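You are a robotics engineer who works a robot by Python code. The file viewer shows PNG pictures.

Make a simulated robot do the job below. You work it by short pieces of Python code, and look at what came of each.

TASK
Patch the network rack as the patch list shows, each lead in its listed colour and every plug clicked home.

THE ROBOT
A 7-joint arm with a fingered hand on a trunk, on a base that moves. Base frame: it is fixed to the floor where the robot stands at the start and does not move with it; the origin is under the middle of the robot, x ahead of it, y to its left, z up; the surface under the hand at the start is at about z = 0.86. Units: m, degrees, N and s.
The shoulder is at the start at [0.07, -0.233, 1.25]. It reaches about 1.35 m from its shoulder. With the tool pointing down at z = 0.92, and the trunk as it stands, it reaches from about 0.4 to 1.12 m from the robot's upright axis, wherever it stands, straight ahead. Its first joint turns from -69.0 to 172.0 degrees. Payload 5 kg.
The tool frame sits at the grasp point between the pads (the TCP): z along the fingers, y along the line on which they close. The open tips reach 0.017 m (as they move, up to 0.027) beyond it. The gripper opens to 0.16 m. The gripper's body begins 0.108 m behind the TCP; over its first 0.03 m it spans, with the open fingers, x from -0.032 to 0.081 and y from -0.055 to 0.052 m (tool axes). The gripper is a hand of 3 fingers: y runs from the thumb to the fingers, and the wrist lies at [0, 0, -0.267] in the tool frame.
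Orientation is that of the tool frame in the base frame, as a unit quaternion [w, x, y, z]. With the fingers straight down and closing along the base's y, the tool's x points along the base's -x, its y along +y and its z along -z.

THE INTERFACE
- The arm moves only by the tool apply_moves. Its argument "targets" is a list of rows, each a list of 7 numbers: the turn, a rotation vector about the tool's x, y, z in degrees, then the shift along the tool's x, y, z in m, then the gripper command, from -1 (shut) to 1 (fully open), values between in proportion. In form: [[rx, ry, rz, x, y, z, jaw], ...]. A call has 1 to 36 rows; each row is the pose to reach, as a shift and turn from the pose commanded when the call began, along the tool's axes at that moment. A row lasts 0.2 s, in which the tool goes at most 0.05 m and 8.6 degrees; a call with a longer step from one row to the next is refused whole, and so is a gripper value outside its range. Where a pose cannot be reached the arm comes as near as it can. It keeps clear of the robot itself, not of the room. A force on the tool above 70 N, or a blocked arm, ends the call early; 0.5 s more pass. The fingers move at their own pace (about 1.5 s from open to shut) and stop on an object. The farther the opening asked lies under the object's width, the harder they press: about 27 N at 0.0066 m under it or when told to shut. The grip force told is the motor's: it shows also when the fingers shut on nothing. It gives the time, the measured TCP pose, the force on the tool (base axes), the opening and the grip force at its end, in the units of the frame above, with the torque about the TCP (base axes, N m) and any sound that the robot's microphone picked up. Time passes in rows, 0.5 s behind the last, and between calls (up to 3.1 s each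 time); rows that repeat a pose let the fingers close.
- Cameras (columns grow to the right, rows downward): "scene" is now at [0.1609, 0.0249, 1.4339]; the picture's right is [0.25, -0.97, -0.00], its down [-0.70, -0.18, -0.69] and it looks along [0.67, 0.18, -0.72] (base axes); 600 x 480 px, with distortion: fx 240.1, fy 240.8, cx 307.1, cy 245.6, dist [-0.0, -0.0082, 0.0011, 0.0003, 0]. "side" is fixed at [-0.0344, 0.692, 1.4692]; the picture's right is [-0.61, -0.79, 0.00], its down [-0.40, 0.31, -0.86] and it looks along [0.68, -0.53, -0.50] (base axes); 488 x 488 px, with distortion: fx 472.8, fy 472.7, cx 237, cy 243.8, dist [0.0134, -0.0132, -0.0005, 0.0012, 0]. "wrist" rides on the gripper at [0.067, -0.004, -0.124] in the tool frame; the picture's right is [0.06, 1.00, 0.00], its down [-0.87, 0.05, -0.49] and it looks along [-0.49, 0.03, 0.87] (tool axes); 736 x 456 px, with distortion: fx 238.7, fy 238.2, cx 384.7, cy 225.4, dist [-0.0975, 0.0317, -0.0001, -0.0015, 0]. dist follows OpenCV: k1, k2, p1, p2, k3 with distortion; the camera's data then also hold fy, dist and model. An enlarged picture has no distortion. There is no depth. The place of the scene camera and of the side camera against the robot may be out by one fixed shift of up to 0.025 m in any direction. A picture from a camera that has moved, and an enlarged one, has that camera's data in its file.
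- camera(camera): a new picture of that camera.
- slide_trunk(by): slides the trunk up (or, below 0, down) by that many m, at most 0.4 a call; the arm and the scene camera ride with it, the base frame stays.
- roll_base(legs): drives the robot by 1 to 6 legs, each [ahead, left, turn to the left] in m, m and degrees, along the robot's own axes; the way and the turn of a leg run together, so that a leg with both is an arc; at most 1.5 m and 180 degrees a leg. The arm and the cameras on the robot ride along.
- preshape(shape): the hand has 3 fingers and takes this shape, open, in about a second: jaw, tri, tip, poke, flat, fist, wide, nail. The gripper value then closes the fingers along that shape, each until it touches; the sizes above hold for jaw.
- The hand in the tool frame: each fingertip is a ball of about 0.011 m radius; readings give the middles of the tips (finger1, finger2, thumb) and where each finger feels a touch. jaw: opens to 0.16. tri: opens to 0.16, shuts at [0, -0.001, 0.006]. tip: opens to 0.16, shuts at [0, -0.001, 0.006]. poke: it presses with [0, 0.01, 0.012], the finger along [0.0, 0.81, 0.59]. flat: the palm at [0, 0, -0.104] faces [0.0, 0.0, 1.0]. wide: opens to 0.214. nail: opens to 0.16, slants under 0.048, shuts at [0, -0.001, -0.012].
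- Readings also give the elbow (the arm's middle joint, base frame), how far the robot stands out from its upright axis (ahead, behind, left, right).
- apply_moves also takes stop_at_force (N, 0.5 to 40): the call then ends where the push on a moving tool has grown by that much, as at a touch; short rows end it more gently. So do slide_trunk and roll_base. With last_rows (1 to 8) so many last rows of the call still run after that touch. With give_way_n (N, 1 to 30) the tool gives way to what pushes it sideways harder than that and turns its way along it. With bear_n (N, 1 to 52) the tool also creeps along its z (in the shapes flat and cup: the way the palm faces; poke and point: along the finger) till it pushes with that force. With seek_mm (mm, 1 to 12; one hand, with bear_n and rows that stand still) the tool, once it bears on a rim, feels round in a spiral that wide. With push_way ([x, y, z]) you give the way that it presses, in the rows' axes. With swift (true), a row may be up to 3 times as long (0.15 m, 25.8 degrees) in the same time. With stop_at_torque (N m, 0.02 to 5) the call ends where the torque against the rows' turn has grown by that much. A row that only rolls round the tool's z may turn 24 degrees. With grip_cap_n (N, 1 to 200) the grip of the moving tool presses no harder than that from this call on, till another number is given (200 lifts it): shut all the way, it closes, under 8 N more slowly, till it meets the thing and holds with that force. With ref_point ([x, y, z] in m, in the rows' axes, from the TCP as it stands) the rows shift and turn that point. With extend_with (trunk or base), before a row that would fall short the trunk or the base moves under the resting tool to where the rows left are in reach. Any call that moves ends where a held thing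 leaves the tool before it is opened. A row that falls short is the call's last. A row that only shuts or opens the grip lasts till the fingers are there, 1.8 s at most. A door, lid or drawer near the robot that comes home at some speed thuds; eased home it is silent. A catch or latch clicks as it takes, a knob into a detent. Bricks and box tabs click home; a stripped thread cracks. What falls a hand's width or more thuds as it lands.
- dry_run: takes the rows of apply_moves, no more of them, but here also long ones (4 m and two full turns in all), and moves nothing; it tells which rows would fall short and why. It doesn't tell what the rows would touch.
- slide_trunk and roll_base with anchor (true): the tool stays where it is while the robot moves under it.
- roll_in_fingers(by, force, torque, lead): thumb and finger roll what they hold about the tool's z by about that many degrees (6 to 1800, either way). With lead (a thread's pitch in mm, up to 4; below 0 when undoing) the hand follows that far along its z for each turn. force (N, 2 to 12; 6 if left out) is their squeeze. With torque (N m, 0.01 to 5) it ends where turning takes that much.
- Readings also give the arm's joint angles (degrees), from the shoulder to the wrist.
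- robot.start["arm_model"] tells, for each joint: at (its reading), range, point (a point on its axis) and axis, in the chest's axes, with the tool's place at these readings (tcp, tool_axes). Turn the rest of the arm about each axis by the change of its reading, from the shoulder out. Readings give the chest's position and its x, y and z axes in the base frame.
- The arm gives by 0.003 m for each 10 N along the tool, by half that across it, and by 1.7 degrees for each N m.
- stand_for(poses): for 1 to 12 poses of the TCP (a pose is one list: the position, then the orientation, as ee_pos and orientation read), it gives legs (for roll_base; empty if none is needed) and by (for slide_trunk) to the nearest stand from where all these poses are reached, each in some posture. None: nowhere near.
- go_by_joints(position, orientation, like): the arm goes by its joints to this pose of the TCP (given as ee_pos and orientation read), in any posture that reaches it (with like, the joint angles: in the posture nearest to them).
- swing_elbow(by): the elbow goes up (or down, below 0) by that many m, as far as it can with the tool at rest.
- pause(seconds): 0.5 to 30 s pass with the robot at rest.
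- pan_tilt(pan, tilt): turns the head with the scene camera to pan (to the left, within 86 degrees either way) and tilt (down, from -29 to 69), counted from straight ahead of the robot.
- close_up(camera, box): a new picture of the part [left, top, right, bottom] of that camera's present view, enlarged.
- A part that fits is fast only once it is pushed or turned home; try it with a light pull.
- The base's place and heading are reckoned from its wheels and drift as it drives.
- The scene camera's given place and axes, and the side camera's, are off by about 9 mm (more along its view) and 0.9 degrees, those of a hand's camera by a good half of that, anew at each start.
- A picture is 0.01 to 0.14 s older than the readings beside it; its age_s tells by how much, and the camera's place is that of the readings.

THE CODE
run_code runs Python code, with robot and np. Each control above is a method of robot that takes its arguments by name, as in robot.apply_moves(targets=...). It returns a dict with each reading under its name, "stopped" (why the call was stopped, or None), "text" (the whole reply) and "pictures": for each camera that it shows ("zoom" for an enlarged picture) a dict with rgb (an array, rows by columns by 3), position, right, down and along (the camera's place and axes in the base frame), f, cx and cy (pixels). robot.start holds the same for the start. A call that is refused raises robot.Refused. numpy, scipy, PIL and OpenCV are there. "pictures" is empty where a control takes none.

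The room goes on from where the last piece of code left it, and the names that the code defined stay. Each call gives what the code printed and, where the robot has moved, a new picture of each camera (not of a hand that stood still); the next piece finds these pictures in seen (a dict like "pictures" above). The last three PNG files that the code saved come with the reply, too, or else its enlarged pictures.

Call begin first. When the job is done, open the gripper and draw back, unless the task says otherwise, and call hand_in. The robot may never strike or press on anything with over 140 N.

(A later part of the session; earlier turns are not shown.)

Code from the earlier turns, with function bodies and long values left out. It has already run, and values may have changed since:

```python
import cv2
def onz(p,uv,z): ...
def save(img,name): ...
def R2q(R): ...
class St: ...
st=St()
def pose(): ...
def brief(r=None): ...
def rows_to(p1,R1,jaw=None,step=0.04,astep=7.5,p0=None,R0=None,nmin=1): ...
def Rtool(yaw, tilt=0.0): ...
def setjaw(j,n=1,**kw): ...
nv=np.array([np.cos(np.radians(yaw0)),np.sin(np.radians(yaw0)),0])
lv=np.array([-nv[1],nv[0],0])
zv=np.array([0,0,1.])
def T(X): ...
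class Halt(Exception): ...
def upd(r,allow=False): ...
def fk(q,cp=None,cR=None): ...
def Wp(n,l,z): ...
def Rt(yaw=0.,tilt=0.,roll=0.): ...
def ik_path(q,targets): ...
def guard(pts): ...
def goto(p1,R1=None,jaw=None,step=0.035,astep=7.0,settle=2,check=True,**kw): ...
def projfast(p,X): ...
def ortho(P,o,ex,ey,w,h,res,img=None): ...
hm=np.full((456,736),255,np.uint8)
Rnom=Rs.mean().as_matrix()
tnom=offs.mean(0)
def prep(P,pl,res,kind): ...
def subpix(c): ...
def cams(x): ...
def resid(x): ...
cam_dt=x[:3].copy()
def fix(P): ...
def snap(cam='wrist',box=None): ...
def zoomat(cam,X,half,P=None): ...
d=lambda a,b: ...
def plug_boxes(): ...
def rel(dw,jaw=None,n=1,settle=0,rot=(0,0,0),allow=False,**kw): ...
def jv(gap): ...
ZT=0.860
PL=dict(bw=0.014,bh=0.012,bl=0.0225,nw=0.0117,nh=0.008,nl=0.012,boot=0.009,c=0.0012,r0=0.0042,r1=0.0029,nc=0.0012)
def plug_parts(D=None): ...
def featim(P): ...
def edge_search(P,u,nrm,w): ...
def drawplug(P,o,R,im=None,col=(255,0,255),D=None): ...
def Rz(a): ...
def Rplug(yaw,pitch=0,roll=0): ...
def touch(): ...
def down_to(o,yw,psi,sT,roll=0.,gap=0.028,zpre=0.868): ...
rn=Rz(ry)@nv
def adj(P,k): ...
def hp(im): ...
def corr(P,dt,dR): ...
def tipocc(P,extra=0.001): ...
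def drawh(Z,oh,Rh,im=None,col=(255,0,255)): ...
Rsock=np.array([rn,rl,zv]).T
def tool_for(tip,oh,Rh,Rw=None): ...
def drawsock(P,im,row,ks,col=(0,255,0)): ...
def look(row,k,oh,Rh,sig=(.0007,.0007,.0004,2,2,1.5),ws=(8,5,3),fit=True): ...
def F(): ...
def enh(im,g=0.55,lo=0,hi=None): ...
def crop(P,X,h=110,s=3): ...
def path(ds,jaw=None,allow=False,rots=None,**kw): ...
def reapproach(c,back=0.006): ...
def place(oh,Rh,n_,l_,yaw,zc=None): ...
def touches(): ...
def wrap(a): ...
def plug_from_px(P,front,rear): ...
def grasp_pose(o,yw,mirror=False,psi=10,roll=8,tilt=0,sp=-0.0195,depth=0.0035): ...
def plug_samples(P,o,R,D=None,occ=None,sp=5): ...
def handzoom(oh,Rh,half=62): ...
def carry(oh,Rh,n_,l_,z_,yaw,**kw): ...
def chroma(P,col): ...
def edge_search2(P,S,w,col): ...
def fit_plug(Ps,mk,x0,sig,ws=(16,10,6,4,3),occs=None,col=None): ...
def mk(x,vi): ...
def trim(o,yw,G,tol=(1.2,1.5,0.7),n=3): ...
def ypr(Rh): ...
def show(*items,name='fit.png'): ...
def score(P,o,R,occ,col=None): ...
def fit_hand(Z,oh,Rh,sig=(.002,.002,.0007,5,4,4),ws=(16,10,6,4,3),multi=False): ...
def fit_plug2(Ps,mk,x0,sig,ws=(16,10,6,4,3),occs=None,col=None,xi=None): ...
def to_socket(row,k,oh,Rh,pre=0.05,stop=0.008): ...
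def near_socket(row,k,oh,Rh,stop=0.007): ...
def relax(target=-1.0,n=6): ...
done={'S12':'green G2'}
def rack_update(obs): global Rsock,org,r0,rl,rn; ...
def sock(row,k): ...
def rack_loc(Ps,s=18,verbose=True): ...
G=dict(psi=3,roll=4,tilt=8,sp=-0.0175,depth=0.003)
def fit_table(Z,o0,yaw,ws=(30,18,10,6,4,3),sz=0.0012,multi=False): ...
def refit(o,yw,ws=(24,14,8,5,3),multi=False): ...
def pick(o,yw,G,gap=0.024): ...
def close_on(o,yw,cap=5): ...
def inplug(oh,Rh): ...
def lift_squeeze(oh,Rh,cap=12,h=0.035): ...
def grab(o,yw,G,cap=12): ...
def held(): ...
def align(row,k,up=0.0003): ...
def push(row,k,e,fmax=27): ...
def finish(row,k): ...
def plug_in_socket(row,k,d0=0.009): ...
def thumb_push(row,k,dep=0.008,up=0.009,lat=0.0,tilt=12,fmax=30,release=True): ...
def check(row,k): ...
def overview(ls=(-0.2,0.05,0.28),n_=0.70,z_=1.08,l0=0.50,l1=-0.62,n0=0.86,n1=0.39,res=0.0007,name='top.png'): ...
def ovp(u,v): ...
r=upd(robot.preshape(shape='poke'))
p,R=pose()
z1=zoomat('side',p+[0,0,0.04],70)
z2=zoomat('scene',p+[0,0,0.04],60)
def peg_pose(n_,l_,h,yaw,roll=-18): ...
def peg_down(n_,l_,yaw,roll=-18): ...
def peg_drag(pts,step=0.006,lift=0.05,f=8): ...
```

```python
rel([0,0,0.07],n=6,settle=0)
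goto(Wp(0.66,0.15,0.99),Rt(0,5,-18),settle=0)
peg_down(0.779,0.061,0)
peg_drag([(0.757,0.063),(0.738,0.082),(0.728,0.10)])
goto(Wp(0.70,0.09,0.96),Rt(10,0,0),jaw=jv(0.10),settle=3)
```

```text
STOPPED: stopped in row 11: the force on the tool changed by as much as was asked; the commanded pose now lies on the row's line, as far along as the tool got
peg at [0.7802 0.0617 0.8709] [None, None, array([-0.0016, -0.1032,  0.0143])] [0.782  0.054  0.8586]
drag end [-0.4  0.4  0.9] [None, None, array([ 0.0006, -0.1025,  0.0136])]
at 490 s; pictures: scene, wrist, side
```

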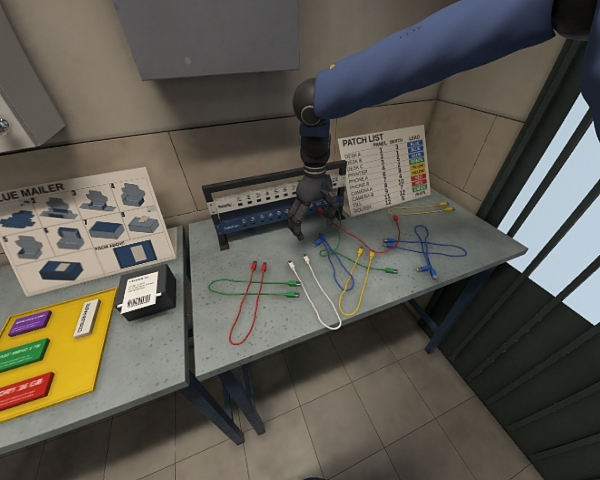

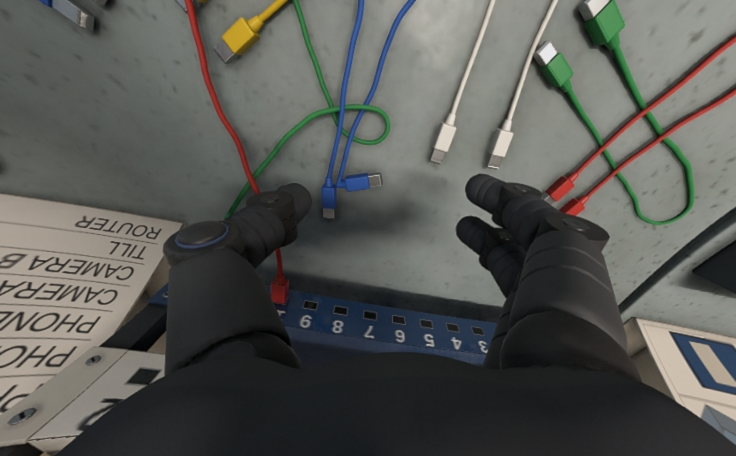

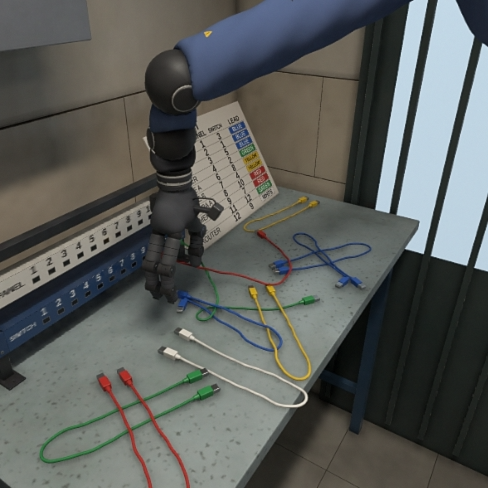

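```python
st.col='blue'
W=snap();o,yw=plug_from_px(W,(369,181),(346,183));print(T(o),yw)
GM=dict(psi=10,roll=2,tilt=0,sp=-0.010,depth=0.004)
p,R=grasp_pose(o,yw,**GM);goto(p+[0,0,0.07],R,jaw=jv(0.10),settle=1);upd(robot.preshape(shape='nail'));st.jaw=1;setjaw(jv(0.024),grip_cap_n=5)
goto(p+[0,0,0.04],R,settle=3);upd(robot.pause(seconds=0.6))
o,yw,Z0=refit(o,yw,multi=True)
show(drawplug(Z0,o,Rplug(yw),enh(Z0['rgb'],0.7)))
```

```text
[0.7166 0.0784 0.866 ] 108.32996305223233
plug [0.7165 0.0787 0.8636] yaw 111.3 rms 0.97 sc 169 dz -2.4 |
at 500 s; pictures: scene, wrist, side, fit.png
```

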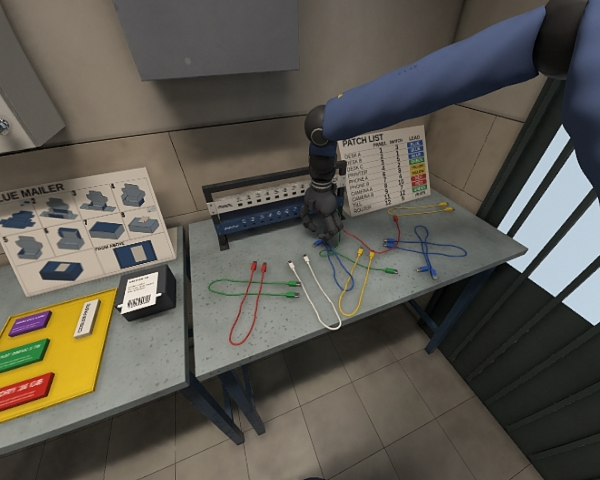

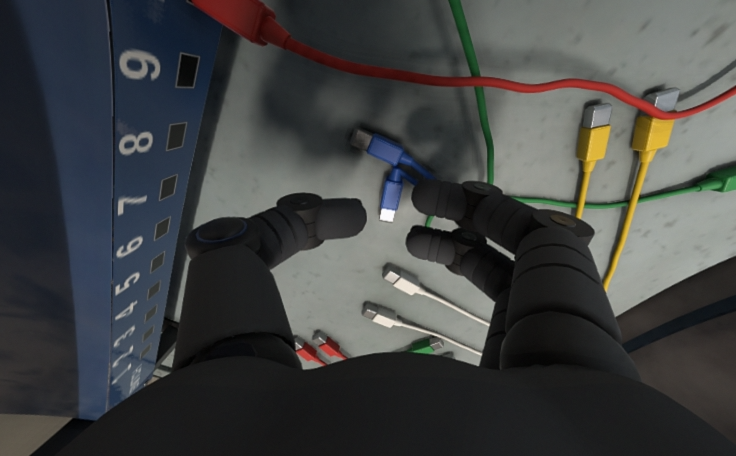

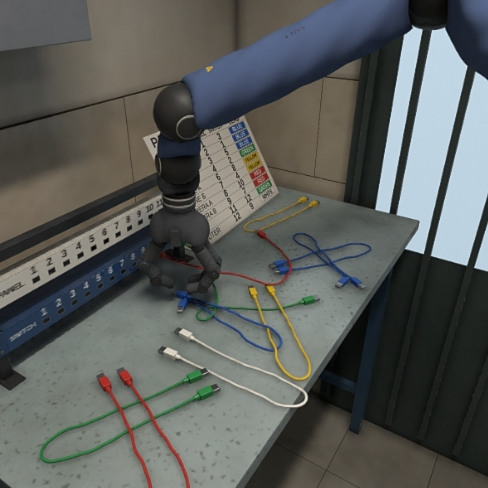

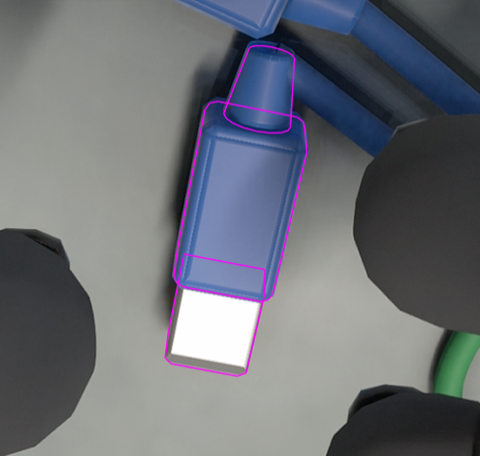

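```python
grab(o,yw,GM,cap=8)
carry(st.oh,st.Rh,0.735,0.125,0.895,65,step=0.012,settle=0);held()
ob=place(st.oh,st.Rh,0.755,0.14,35)
goto(Wp(0.72,0.12,0.93),Rt(35,5),jaw=jv(0.04),settle=3)
```

```text
plug [0.7166 0.0769 0.8676] yaw 110.5 rms 0.78 sc 181 dz 1.6 | rot [-0.1  0.2 -0.9]
plug [0.7165 0.0762 0.8675] yaw 110.6 rms 0.58 sc 192 dz 1.5 |   grasp err (fwd,left,up) mm [ 0.9  0.2 -0.9] [None, None, None]
plug [0.7173 0.0774 0.8672] yaw 111.0 rms 0.61 sc 186 dz 1.2 |   grasp err (fwd,left,up) mm [-0.1  0.7  0. ] [None, None, None]
grip 4.7 [[0.0152, 0.0082, -0.0123], [-0.015, 0.013, -0.0105], [0.0004, -0.016, -0.0124]] [None, array([-0.0103,  0.0063, -0.0014]), array([-0.005 , -0.0074, -0.0021])]
in hand d mm [0.3 1.6 0.1] ypr [ 8.3 -3.5  0.7] rms 0.46 score 93 sd [0.2 0.  0.4 0.2 0.4 0.7]
grip 7.4 [[0.0145, 0.0057, -0.0132], [-0.0144, 0.0137, -0.0102], [-0.0001, -0.0151, -0.0131]] [None, array([-0.0096,  0.0075, -0.0007]), array([-0.0071, -0.0073, -0.0011])]
in hand d mm [-0.5  1.1  0.5] ypr [ 0.8 -4.4 -1.3] rms 0.46 score 71 sd [0.4 0.1 0.8 0.3 0.4 1. ]
oh [-18.1   0.7   4.4] psi,tilt,roll [0.5 8.3 1.6] contacts on plug [None, [-9.2, 6.8, 3.6], [-11.6, -8.0, 4.0]]
STOPPED: stopped in row 8: the force on the tool changed by as much as was asked; the commanded pose now lies on the row's line, as far along as the tool got
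at 529 s; pictures: scene, wrist, side, fit.png
```

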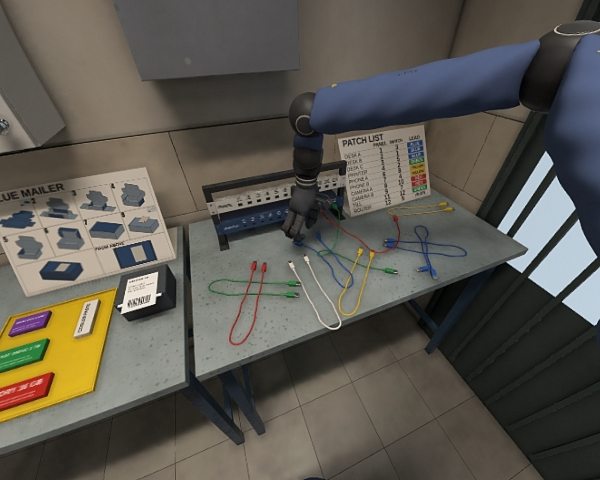

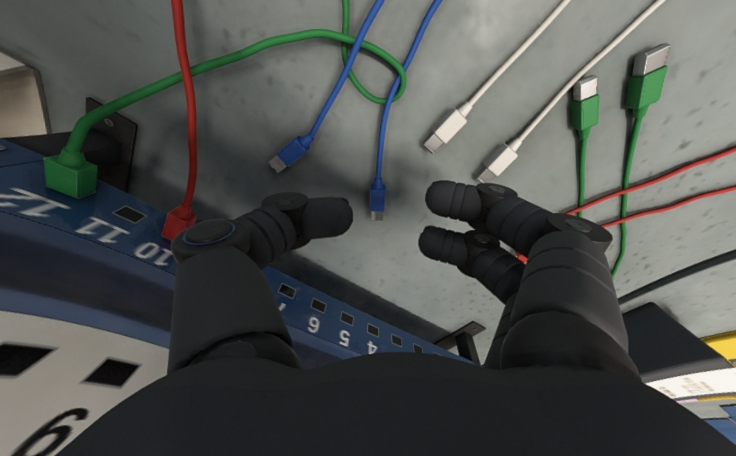

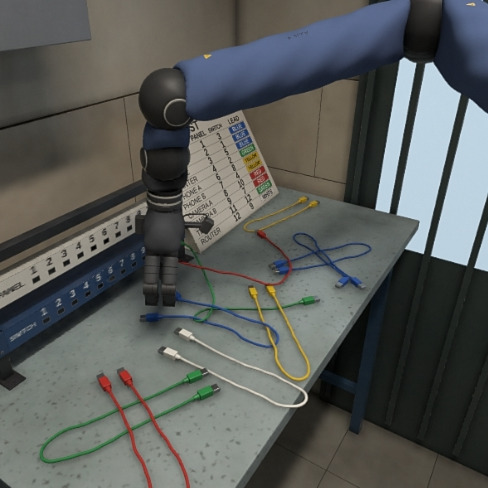

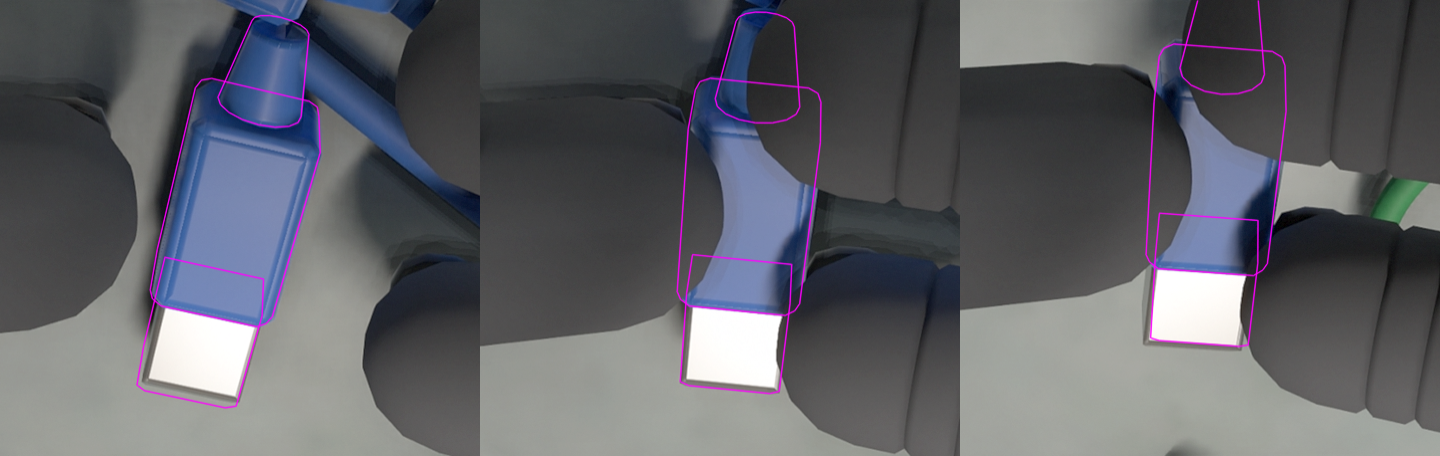

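```python
W=snap();ob,ywb=plug_from_px(W,(377,210),(378,190));print(T(ob),ywb)
o,yw=plug_from_px(W,(283,159),(303,147));print(T(o),yw)
GP=dict(psi=5,roll=3,tilt=4,sp=-0.015,depth=0.0035)
def hover(o,yw,G,h=0.04):
    p,R=grasp_pose(o,yw,**G);p0,_=pose();zt=max(p0[2],p[2]+h+0.02)
    if np.linalg.norm((p0-p)[:2])>0.03: goto([p[0],p[1],zt],R,jaw=jv(0.03),settle=0,grip_cap_n=5)
    goto(p+[0,0,h],R,jaw=jv(0.03),settle=3,grip_cap_n=5);upd(robot.pause(seconds=0.6))
    o,yw,Z0=refit(o,yw,multi=True);show(drawplug(Z0,o,Rplug(yw),enh(Z0['rgb'],0.7)));return o,yw
o,yw=hover(o,yw,GP,0.045)
grab(o,yw,GP,cap=10)
carry(st.oh,st.Rh,0.66,0.10,0.97,35,step=0.02,settle=0)
carry(st.oh,st.Rh,0.54,0.20,0.96,80,step=0.02,settle=0)
carry(st.oh,st.Rh,0.46,0.255,0.91,100,step=0.02,settle=0);held()
place(st.oh,st.Rh,0.46,0.26,100)
```

```text
[0.7558 0.1401 0.866 ] 34.94971483262382
[0.7651 0.0473 0.866 ] -24.18339468697424
plug [0.7668 0.0451 0.865 ] yaw -17.4 rms 0.65 sc 158 dz -1.0 | plug [0.7684 0.0453 0.8642] yaw -17.4 rms 0.91 sc 197 dz -1.8 | rot [-0.   0.3  0.2]
plug [0.7684 0.0453 0.8641] yaw -17.5 rms 0.95 sc 184 dz -1.9 |   grasp err (fwd,left,up) mm [-1.1  2.9  0.9] [None, None, None]
plug [0.7697 0.0458 0.8623] yaw -17.4 rms 0.94 sc 213 dz -3.7 |   grasp err (fwd,left,up) mm [-1.4 -0.3  0.7] [None, None, None]
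plug [0.7699 0.0459 0.8628] yaw -17.6 rms 0.94 sc 209 dz -3.2 |   grasp err (fwd,left,up) mm [-0.2  0.1  0.7] [None, None, None]
grip 4.9 [[0.015, 0.011, -0.011], [-0.0148, 0.0132, -0.011], [-0.0001, -0.0177, -0.0133]] [array([ 0.0127,  0.0046, -0.0047]), array([-0.0142,  0.004 , -0.0091]), array([-0.0017, -0.0075, -0.0087])]
in hand d mm [ 1.6 -0.4 -1.1] ypr [-2.8  0.2 -2.7] rms 0.77 score 124 sd [0.2 0.  0.4 0.1 0.4 0.6]
grip 10.0 [[0.015, 0.011, -0.011], [-0.0148, 0.0132, -0.011], [0.0004, -0.0155, -0.0129]] [array([ 0.0113,  0.0049, -0.0021]), array([-0.0141,  0.0055, -0.0081]), array([-0.0031, -0.0077, -0.0065])]
in hand d mm [ 1.1  0.1 -1.6] ypr [0.1 0.5 0.2] rms 0.65 score 117 sd [0.3 0.  0.5 0.1 0.4 0.7]
oh [-20.9  -2.2  -0.7] psi,tilt,roll [7.9 3.4 0.7] contacts on plug [[-32.9, 2.6, -0.6], [-8.2, 6.7, 6.9], [-17.2, -7.9, 4.8]]
STOPPED: stopped in row 10: the force on the tool changed by as much as was asked; the commanded pose now lies on the row's line, as far along as the tool got
at 565 s; pictures: scene, wrist, side, fit.png
```

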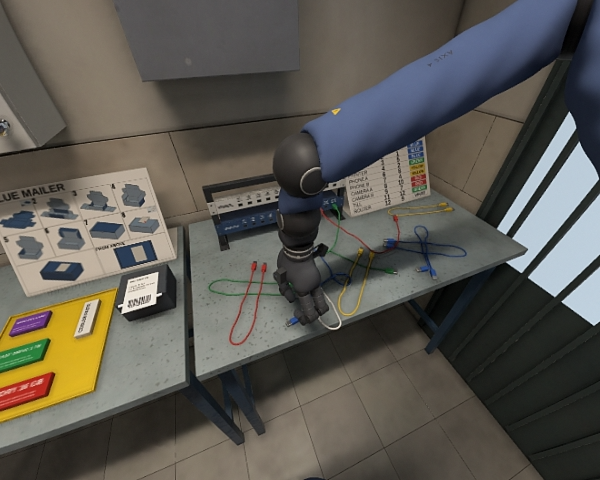

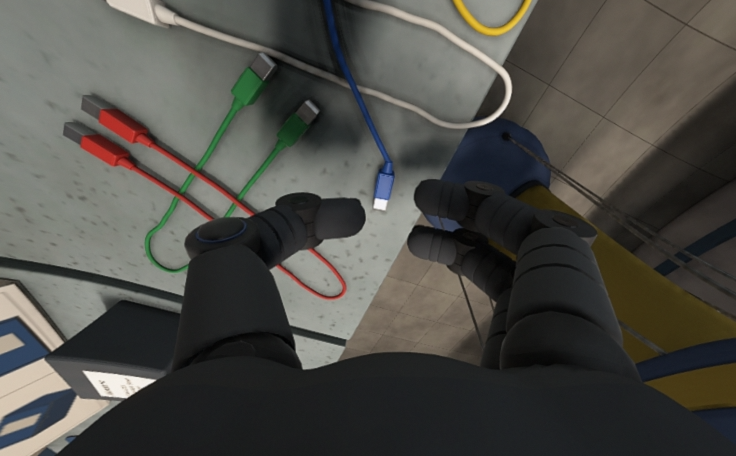

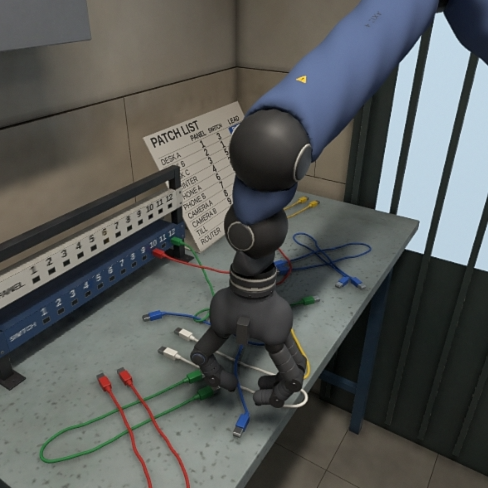

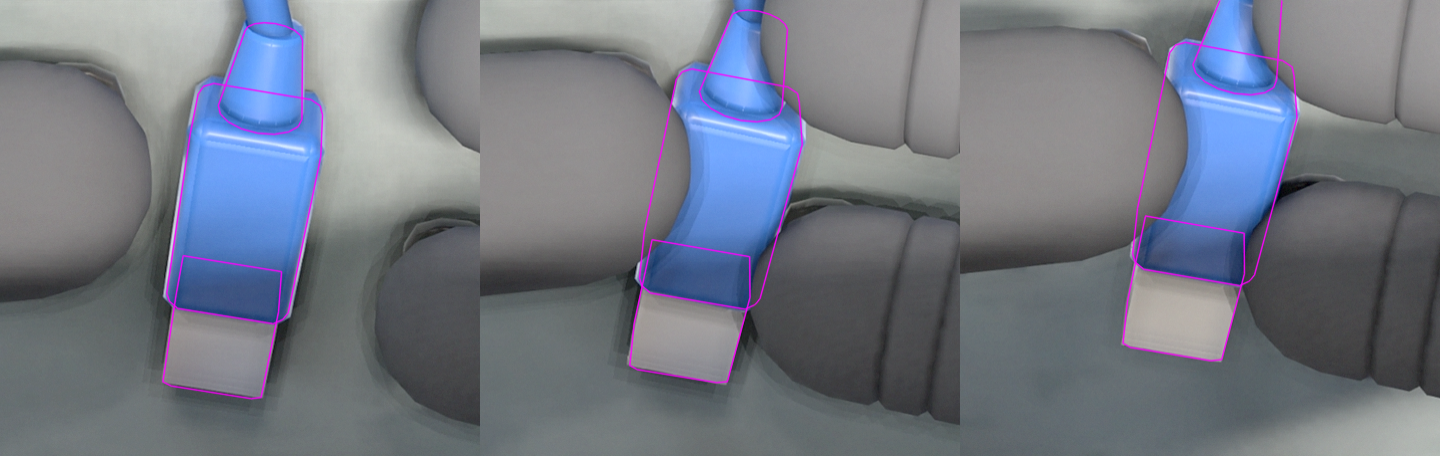

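```python
def fit_table(Z,o0,yaw,ws=(30,18,10,6,4,3),sz=0.0012,multi=False):
    def mk(x,vi): return np.array([x[0],x[1],x[3]]),Rplug(x[2],x[4],x[5]),None
    occ=tipocc(Z);zc=ZT+PL['bh']/2;x0=np.array([o0[0],o0[1],yaw,zc,0,0]);sig=[.006,.006,10,sz,0.3,0.3];starts=[x0]
    if multi:
        rng=np.random.default_rng(1);C=x0+rng.normal(size=(300,6))*[.003,.003,6,0,0,0]
        sc=[score(Z,*mk(c,0)[:2],occ) for c in C];starts+=[C[i] for i in np.argsort(sc)[-3:]]
    best=None
    for j,s0 in enumerate(starts):
        x,rms,sd=fit_plug2([Z],mk,x0,sig,ws if j==0 else (12,8,5,3),[occ],xi=s0);sc=score(Z,*mk(x,0)[:2],occ)
        if best is None or sc>best[0]: best=(sc,x,rms)
    sc,x,rms=best;o,R,_=mk(x,0);dz=x[3]-zc;zn=zc+np.clip(0.4*dz,-0.0007,0.001)
    v=o-0.006*R[:,0]-Z['position'];o=o+v*(zn-o[2])/v[2]
    print('plug',T(o),'yaw %.1f rms %.2f sc %.0f dz %.1f'%(x[2],rms,sc,dz*1000),end=' | ');return o,x[2]
def up_and_over(o,yw,G,z=0.97):
    p0,R0=pose()
    if p0[2]<z-0.01: goto([p0[0],p0[1],z],R0,settle=0)
    p,R=grasp_pose(o,yw,**G);turn_to([p[0],p[1],z],R)
def tool_yaw(R): d=T(-R[:,0]);return np.degrees(np.arctan2(d[1],d[0]))
def turn_to(p,R,step=0.035,**kw):
    # choose the way round that joint 7 allows
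    p0,R0=pose();dy=wrap(tool_yaw(R)-tool_yaw(R0));j7=st.r['joint angles'][6]+T(np.array(p)-p0)[1]*100
    if j7-dy>168: dy+=360
    elif j7-dy<-168: dy-=360
    n=int(np.ceil(abs(dy)/120))
    for i in range(1,n): goto(p0+(np.array(p)-p0)*i/n,Rz(dy*i/n)@R0,step=step,settle=0,**kw)
    goto(p,R,step=step,settle=0,**kw)
up_and_over(ob,ywb,G);o,yw=hover(ob,ywb,G);grab(o,yw,G,cap=15)
```

```text
plug [0.7515 0.133  0.866 ] yaw 56.0 rms 0.56 sc 171 dz -0.1 | plug [0.7524 0.1343 0.866 ] yaw 56.0 rms 1.14 sc 173 dz 0.0 | rot [ 0.1  0.3 -0.1]
plug [0.7523 0.1337 0.866 ] yaw 56.3 rms 0.95 sc 176 dz -0.1 |   grasp err (fwd,left,up) mm [ 2.3 -0.9 -0.9] [None, None, None]
plug [0.7533 0.134  0.8653] yaw 55.6 rms 1.04 sc 174 dz -1.8 |   grasp err (fwd,left,up) mm [-2.3  0.1  0.9] [None, None, None]
plug [0.7531 0.1335 0.8661] yaw 56.3 rms 0.97 sc 175 dz 0.2 |   grasp err (fwd,left,up) mm [ 1.3  0.7 -1.1] [None, None, None]
grip 5.1 [[0.0148, 0.0066, -0.0115], [-0.015, 0.0131, -0.0108], [0.0001, -0.0183, -0.0122]] [array([ 0.0091, -0.0007, -0.0021]), array([-0.0168,  0.0057, -0.0033]), array([-0.0005, -0.0098, -0.0067])]
in hand d mm [-1.7  0.4  0.3] ypr [ 6.4 -2.  -0.7] rms 0.83 score 103 sd [0.3 0.  0.4 0.2 0.3 0.7]
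grip 6.3 [[0.015, 0.0063, -0.0103], [-0.0153, 0.0117, -0.0099], [0.0005, -0.0165, -0.0132]] [None, array([-0.0141,  0.0049, -0.0006]), array([-0.0048, -0.0094, -0.0023])]
in hand d mm [0.3 0.5 2.5] ypr [-4.3 -5.7  1. ] rms 0.66 score 76 sd [0.3 0.1 0.6 0.2 0.4 0.9]
oh [-24.1  -0.6   7.3] psi,tilt,roll [ 0.7 15.6  4.1] contacts on plug [None, [-11.7, 5.9, 4.5], [-21.2, -8.4, 4.6]]
at 588 s; pictures: scene, wrist, side, fit.png
```

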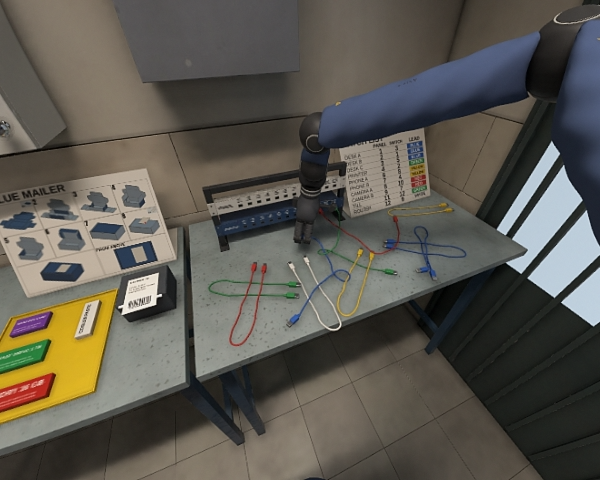

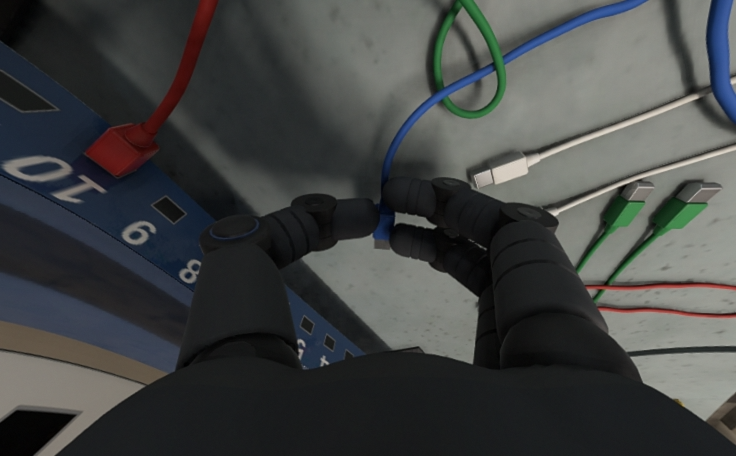

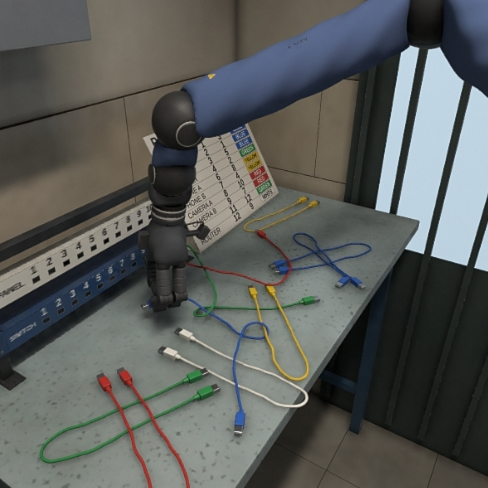

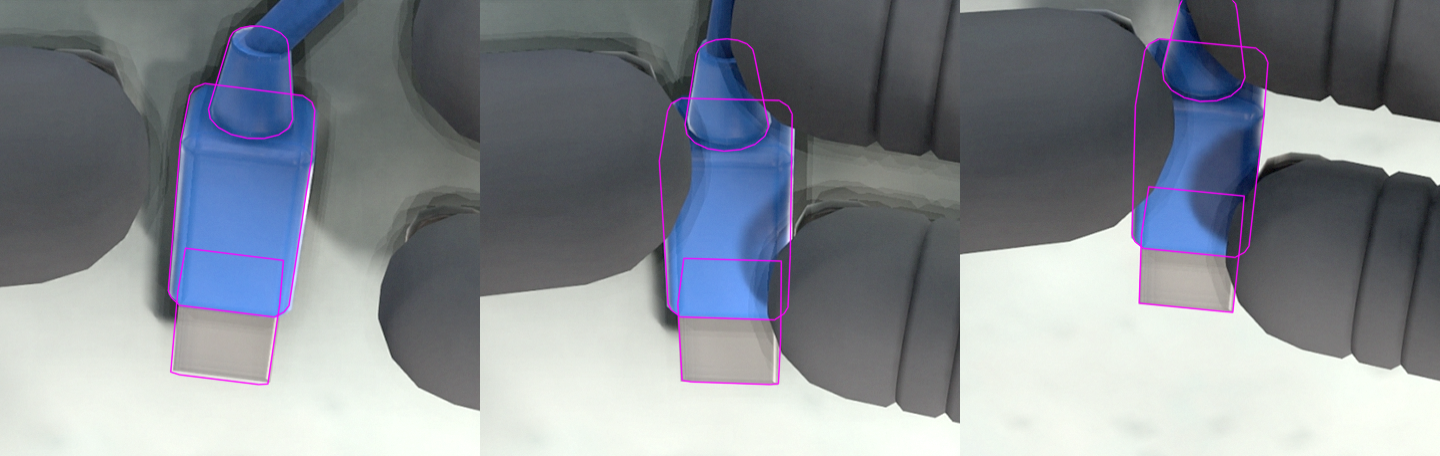

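```python
def push(row,k,e,fmax=24):
    p0=pose()[0];log=[];snapped=False;f=np.zeros(3);hard=False
    sf=(st.Rh.T@(np.array(st.r['fingertips'][1])-st.oh))[0];dmax=13-(sf*1000+9.5)-1.2
    for i in range(30):
        kw={}
        if log and d>5 and not hard: hard=True;kw=dict(grip_cap_n=25)
        r=rel(Rsock@[0.0013,np.clip(f[1]*0.00008,-.0003,.0003),np.clip(f[2]*0.0001,-.0003,.0003)],n=2,settle=2,**kw);f=F();d=(e[0]+rn@(pose()[0]-p0))*1000
        log.append('%.1f:%s'%(d,f.tolist()))
        if 'snap' in r['text']: snapped=True;break
        if f[0]<-5 and d<5.0: print(' '.join(log));return 'jam'
        if f[0]<-fmax or d>dmax: break
        if sum(t is not None for t in touches())<2: break
    print(' '.join(log));print('snapped',snapped,'dmax %.1f'%dmax,inplug(st.oh,st.Rh),st.r['gripper_force']);return 'snap' if snapped else 'part'
def align(row,k,up=0.0003):
    p1,R1=tool_for(sock(row,k)-rn*0.055+zv*0.012,st.oh,st.Rh);goto(p1,R1,step=0.02,settle=1);upd(robot.pause(seconds=0.6));held()
    Z=handzoom(st.oh,st.Rh);st.oh,st.Rh=fit_hand(Z,st.oh,st.Rh,(.001,.001,.0004,3,4,1.5),(12,8,5,3,3),multi=True);print('oh',(st.oh*1000).round(1),'psi,tilt,roll',ypr(st.Rh),st.r['gripper_force'],inplug(st.oh,st.Rh))
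    st.im0=drawh(Z,st.oh,st.Rh,enh(Z['rgb'],0.7))
    p1,R1=tool_for(sock(row,k)-rn*0.02+zv*0.002,st.oh,st.Rh);goto(p1,R1,step=0.012,settle=0)
    p1,R1=tool_for(sock(row,k)-rn*0.008,st.oh,st.Rh);goto(p1,R1,step=0.006,settle=3,stop_at_force=3);upd(robot.pause(seconds=0.6))
    st.oh,st.Rh,e,a,im=look(row,k,st.oh,st.Rh,sig=(.0004,.0003,.0002,1,1,0.5),ws=(5,3,3));st.im1=enh(im[:,:736],0.7)
    for d in(-0.0035,-0.0018,-0.001,-0.001):
        rel(Rsock@((np.array([d,0,up])-e)*[1,.85,.85]),n=3,settle=3,stop_at_force=3);upd(robot.pause(seconds=0.5))
        _,_,e,a,im=look(row,k,st.oh,st.Rh,fit=False)
        if d>-0.003 and abs(e[1])<0.0006 and abs(e[2]-up)<0.0006: break
        if e[0]>0: break
    st.im2=enh(im[:,:736],0.7);show(st.im0,st.im1,st.im2);return e
def release():
    setjaw(jv(0.018),n=2);upd(robot.pause(seconds=0.8))
def seat(row,k,res_,name,**kw):
    if res_=='jam': print('JAM');return
    if res_=='snap':
        for i in range(4):
            if F()[0]<-13: break
            rel(Rsock@[0.0012,0,0],n=2,settle=2)
    relax(0);release();path([Rsock@[-0.001*i,0,0.003*i] for i in(1,2,3,4,5,5)]);setjaw(jv(0.022))
    ok=res_=='snap';st.im3=None
    if not ok:
        rel(Rsock@[-0.012,0,0],n=2);ok=thumb_push(row,k,dep=0.007,up=0.0112,fmax=36,release=False,**kw)
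    im=check(row,k);show(*[i for i in(st.im2,st.im3,im) if i is not None])
    if ok: done[row+str(k)]=name
    print('OK' if ok else 'NOT SNAPPED',done)
carry(st.oh,st.Rh,0.755,0.15,0.935,20,step=0.015,settle=0)
e=align('S',5);res_=push('S',5,e);seat('S',5,res_,'blue B1')
```

```text
in hand d mm [0.6 0.2 0.1] ypr [ 0.1  0.6 -0.9] rms 0.52 score 69 sd [0.3 0.1 0.4 0.2 0.3 0.8]
oh [-23.5  -0.3   7.2] psi,tilt,roll [ 0.3 15.   3.1] 7.0 [None, [-9.4, 5.2, 4.3], [-20.8, -8.5, 2.9]]
rack n=4 dt [-2.4  0.2  1.2] rms 0.08 | in hand d mm [-0.2  0.  -0. ] ypr [-0.1 -0.4 -0.2] rms 0.54 score 70 sd [0.2 0.1 0.2 0.2 0.3 0.4]
tip-socket (in,left,up) mm [-5.57  0.87 -1.31] ypr [ 0.  -0.5 -0.3]
rack n=4 dt [-0.5  0.1  0.6] rms 0.04 | tip-socket (in,left,up) mm [-4.88 -0.31 -0.68] ypr [ 0.  -0.5 -0.2]
rack n=3 dt [-0.8 -0.6  1.2] rms 0.05 | tip-socket (in,left,up) mm [-0.08  0.75  0.8 ] ypr [ 0.  -0.6 -0.3]
rack n=3 dt [-0.6 -0.7 -0.2] rms 0.02 | tip-socket (in,left,up) mm [-2.12 -1.34  0.75] ypr [-0.  -0.6 -0.2]
rack n=3 dt [-1.4 -0.1  0.3] rms 0.04 | tip-socket (in,left,up) mm [-0.62  0.2  -0.4 ] ypr [ 0.  -0.6 -0.2]
  >> heard: snap
1.1:[0.1, 0.4, -1.0] 3.4:[-2.2, 0.6, 0.0] 4.0:[-2.3, 1.3, 0.8] 5.8:[-3.3, -0.2, 0.8] 7.2:[-3.2, -0.2, 1.5] 5.5:[-3.1, 0.4, 0.4] 6.1:[-3.3, -0.6, 0.7] 7.7:[-4.5, -1.4, 1.3] 7.9:[-8.1, 0.2, 1.8] 9.0:[-10.3, 0.2, 1.3] 11.4:[-9.5, -0.2, 1.1] 13.4:[-9.1, -0.0, 0.9]
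snapped True dmax 14.9 [None, [-11.9, 6.4, 3.0], [-24.5, -7.0, 2.2]] 25.1
force [-0.2 -1.2  0.5]
rack n=9 dt [-0.7 -0.9  0.9] rms 0.07 | depth 12.9 [-0.022   0.0446] [-0.9 -2.  -1.5] rms 0.90
OK {'S12': 'green G2', 'S10': 'red R2', 'S5': 'blue B1'}
at 626 s; pictures: scene, wrist, side, fit.png
```

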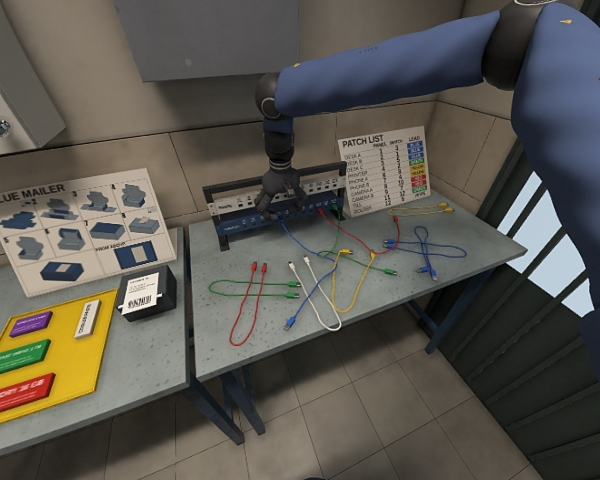

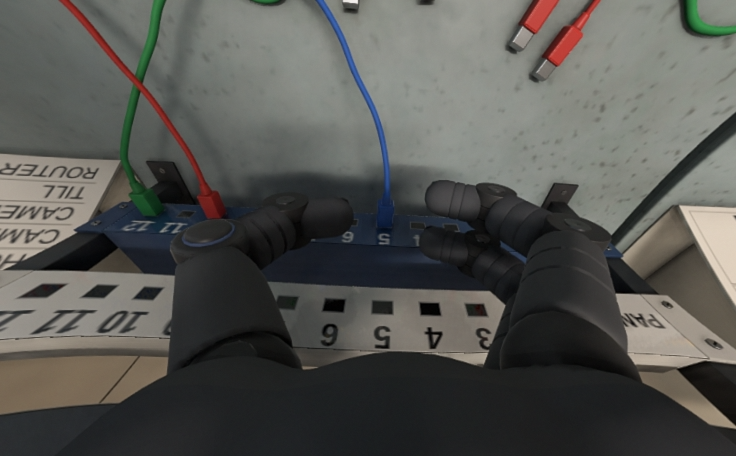

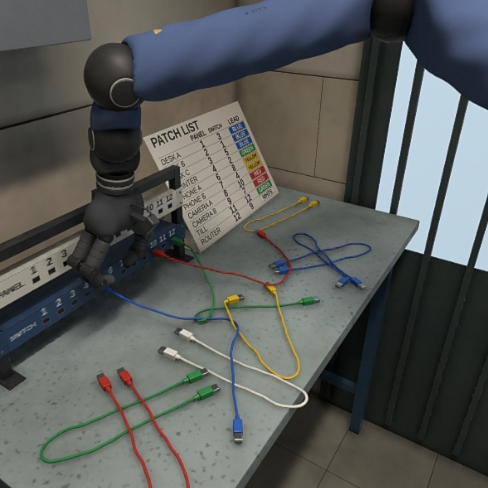

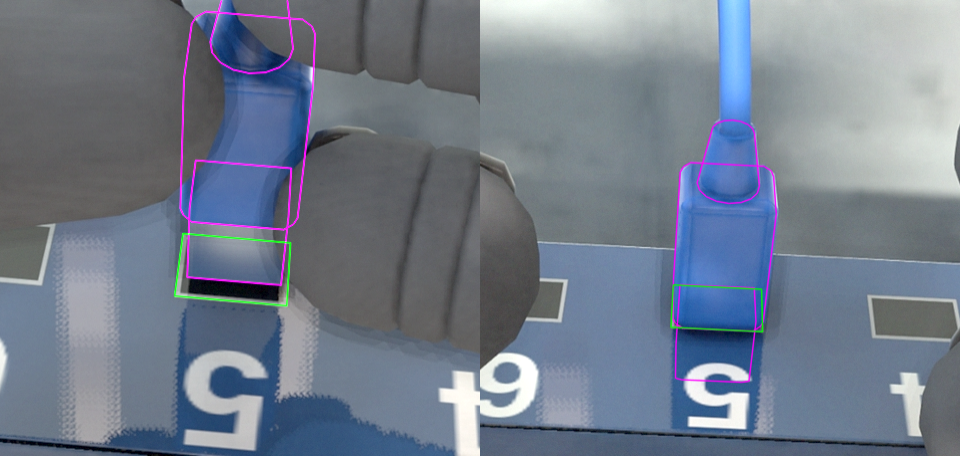

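```python
def find_plug(n_,l_,yaw=None,rad=0.03,dy=50,col=None):
    col=col or st.col;X=Wp(n_,l_,ZT+0.008);Z=zoomat('wrist',X,110);r=0.0005;h=int((rad+0.035)/r)
    C=ortho(Z,X+(nv+lv)*h*r,-lv,-nv,2*h+1,2*h+1,r,img=chroma(Z,col).astype(np.float32)-np.float32(np.median(chroma(Z,col))))
    C=np.clip(C,-0.1,0.6);k=66;ii,jj=np.mgrid[-k:k+1,-k:k+1];best=None
    for y in (np.arange(-180,180,5) if yaw is None else np.arange(yaw-dy,yaw+dy+1,4)):
        c,s=np.cos(np.radians(y)),np.sin(np.radians(y));a=(-ii*c-jj*s)*r*1000;b=(ii*s-jj*c)*r*1000
        pos=((abs(a)<11.5)&(abs(b)<6.5))|((a<-11)&(a>-20)&(abs(b)<3))
        neg=((abs(a)<22)&(abs(b)>9)&(abs(b)<14))|((a>14)&(a<24)&(abs(b)<9))*True|((a<-16)&(a>-22)&(abs(b)>5.5)&(abs(b)<9))
        t=(pos/pos.sum()-neg/neg.sum()).astype(np.float32);m=cv2.matchTemplate(C,t,cv2.TM_CCORR);i,j=np.unravel_index(np.argmax(m),m.shape)
        if best is None or m[i,j]>best[0]: best=(m[i,j],y,i+k-h,j+k-h)
    sc,y,i,j=best;o=Wp(n_-i*r,l_-j*r,ZT+PL['bh']/2)+Rplug(y)[:,0]*PL['bl']/2
    print('found',T(o),y,'%.2f'%sc);return o,float(y)
def goto_plug(n_,l_,yaw,G,z=0.97,**kw):
    o=Wp(n_,l_,ZT+0.006)+Rplug(yaw)[:,0]*0.012
    if st.jaw<jv(0.045) or st.jaw>jv(0.047): pass
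    up_and_over(o,yaw,G,z);p,R=grasp_pose(o,yaw,**G);goto([p[0],p[1],0.925]+Rplug(yaw)[:,0]*0.02,R,jaw=jv(0.046),settle=3,grip_cap_n=5);upd(robot.pause(seconds=0.8))
    o,yw=find_plug(n_,l_,yaw,**kw);return hover(o,yw,G)
SD=snap('side');print(T(onz(SD,(186,336),0.868)),T(onz(SD,(171,355),0.868)))
st.col='white'
goto(Wp(0.74,0.17,0.99),Rt(0,8),settle=0)
o,yw=goto_plug(0.645,0.178,0,G,rad=0.018);grab(o,yw,G,cap=15)
```

```text
[0.6481 0.142  0.868 ] [0.6393 0.1967 0.868 ]
found [0.6633 0.1914 0.866 ] 2 0.62
plug [0.6616 0.1907 0.867 ] yaw 3.6 rms 0.64 sc 168 dz 2.8 | plug [0.6623 0.1908 0.8669] yaw 3.6 rms 0.64 sc 183 dz 2.3 | rot [ 0.1  0.4 -0.4]
plug [0.663  0.1906 0.867 ] yaw 3.6 rms 0.42 sc 167 dz 3.7 |   grasp err (fwd,left,up) mm [-2.3 -0.4 -0.4] [None, None, None]
plug [0.6632 0.1911 0.867 ] yaw 3.7 rms 0.45 sc 171 dz 3.2 |   grasp err (fwd,left,up) mm [ 0.7 -0.   0.8] [None, None, None]
plug [0.6618 0.1927 0.867 ] yaw 3.7 rms 0.41 sc 172 dz 3.2 |   grasp err (fwd,left,up) mm [ 0.   0.8 -1.2] [None, None, None]
grip 4.6 [[0.0145, 0.0093, -0.0122], [-0.0149, 0.0127, -0.0109], [-0.0006, -0.0149, -0.0126]] [None, array([-0.0092,  0.0046, -0.0018]), array([-0.0037, -0.0083, -0.0039])]
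in hand d mm [-0.1  0.4 -0.6] ypr [-2.9 -2.1 -0.7] rms 0.48 score 95 sd [0.2 0.  0.4 0.1 0.4 0.6]
grip 15.3 [[0.0151, 0.0015, -0.0152], [-0.0156, 0.0138, -0.0082], [-0.0008, -0.0143, -0.0127]] [None, array([-0.0102,  0.0082,  0.0002]), array([-0.0072, -0.0063, -0.0024])]
in hand d mm [ 0.6  1.9 -0.2] ypr [-2.4 -0.1 -8. ] rms 0.33 score 68 sd [0.5 0.1 0.8 0.2 0.5 1. ]
oh [-22.9  -1.    1.9] psi,tilt,roll [ 6.6 11.1 -4.7] contacts on plug [None, [-13.8, 7.4, -0.0], [-15.4, -7.5, 0.8]]
at 649 s; pictures: scene, wrist, side, fit.png
```

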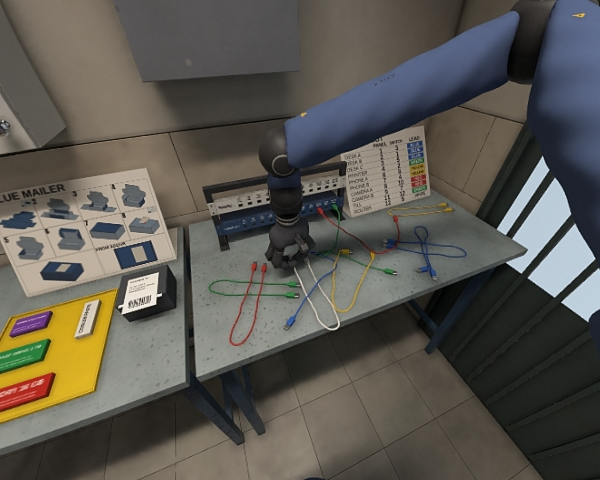

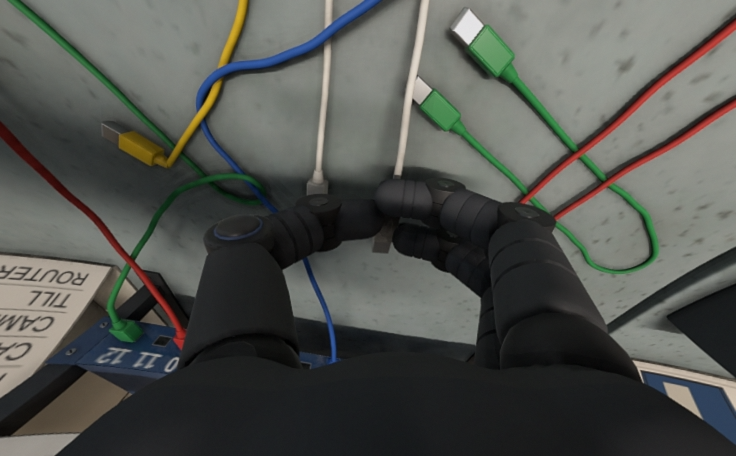

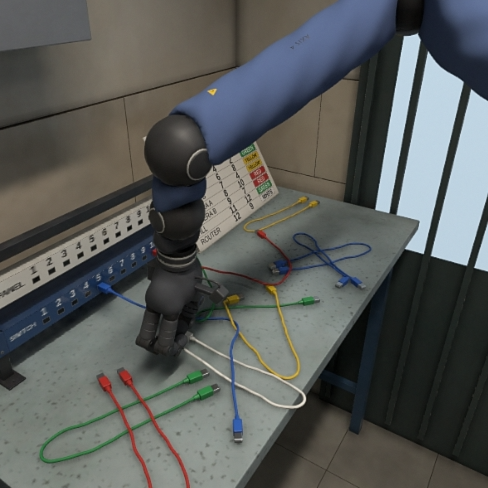

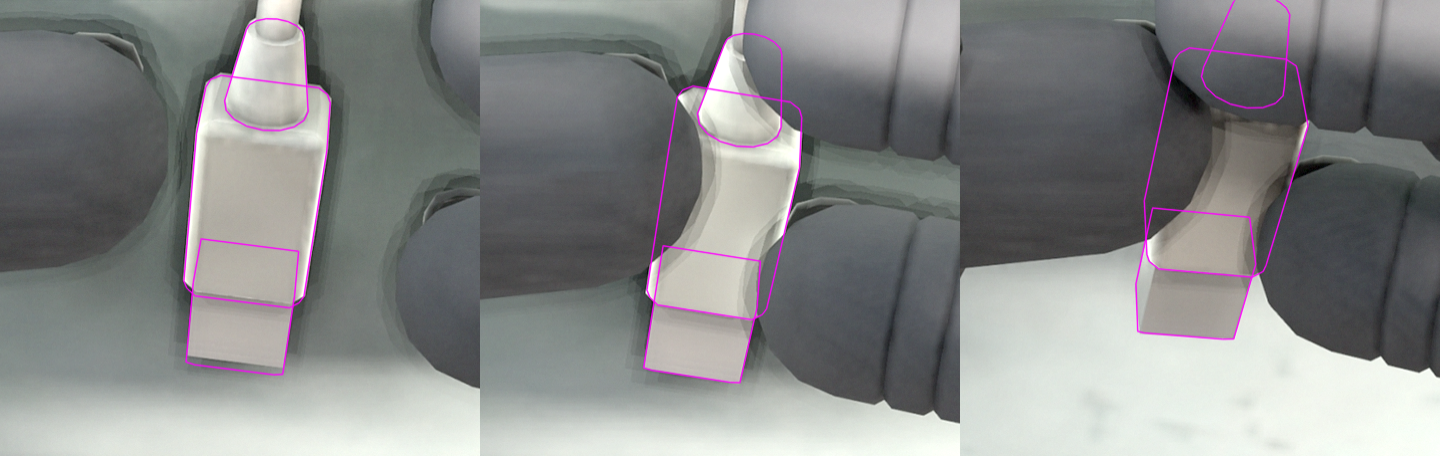

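```python
def slide_ray(oh,dz):
    c=tnom+Rnom@cam_dt;v=oh-c;return oh+v*dz/v[2]
carry(st.oh,st.Rh,0.70,0.17,0.965,0,step=0.015,settle=0)
carry(st.oh,st.Rh,0.745,0.07,0.965,0,step=0.015,settle=2);upd(robot.pause(seconds=1));held()
Z=handzoom(st.oh,st.Rh);ims=[]
for dz in(0,0.002,0.004):
    oh_,Rh_=fit_hand(Z,slide_ray(st.oh,dz),st.Rh,(.003,.001,.003,3,4,3),(10,6,4,3,3));print((oh_*1000).round(1),ypr(Rh_),inplug(oh_,Rh_));ims.append(drawh(Z,oh_,Rh_,enh(Z['rgb'],0.7)))
print(st.r['fingertips'],touches())
show(enh(Z['rgb'],0.7),ims[0],ims[2])
```

```text
in hand d mm [-0.5 -0.2  1.1] ypr [0.3 0.7 1.4] rms 0.18 score 79 sd [0.8 0.2 1.2 0.4 0.5 0.8]
[-23.4  -1.    2.8] [ 6.5 10.3 -3.3] [None, [-15.8, 6.1, 1.1], [-15.3, -6.8, 0.5]]
in hand d mm [ 0.5 -0.3 -0.4] ypr [0.3 0.8 1.3] rms 0.19 score 79 sd [0.8 0.2 1.2 0.4 0.5 0.8]
[-23.8  -1.    3.3] [ 6.5 10.2 -3.5] [None, [-16.2, 6.0, 1.6], [-15.7, -7.0, 0.9]]
in hand d mm [ 1.4 -0.3 -1.9] ypr [0.2 0.9 1.2] rms 0.19 score 80 sd [0.8 0.2 1.2 0.4 0.5 0.8]
[-24.1  -1.    3.8] [ 6.6 10.1 -3.6] [None, [-16.5, 5.9, 2.0], [-16.1, -7.1, 1.3]]
[[0.0151, 0.0015, -0.0152], [-0.0156, 0.0138, -0.0082], [-0.0008, -0.0143, -0.0127]] [None, array([-0.0089,  0.007 , -0.0005]), array([-0.0078, -0.0059, -0.0008])]
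at 655 s; pictures: scene, wrist, side, fit.png
```

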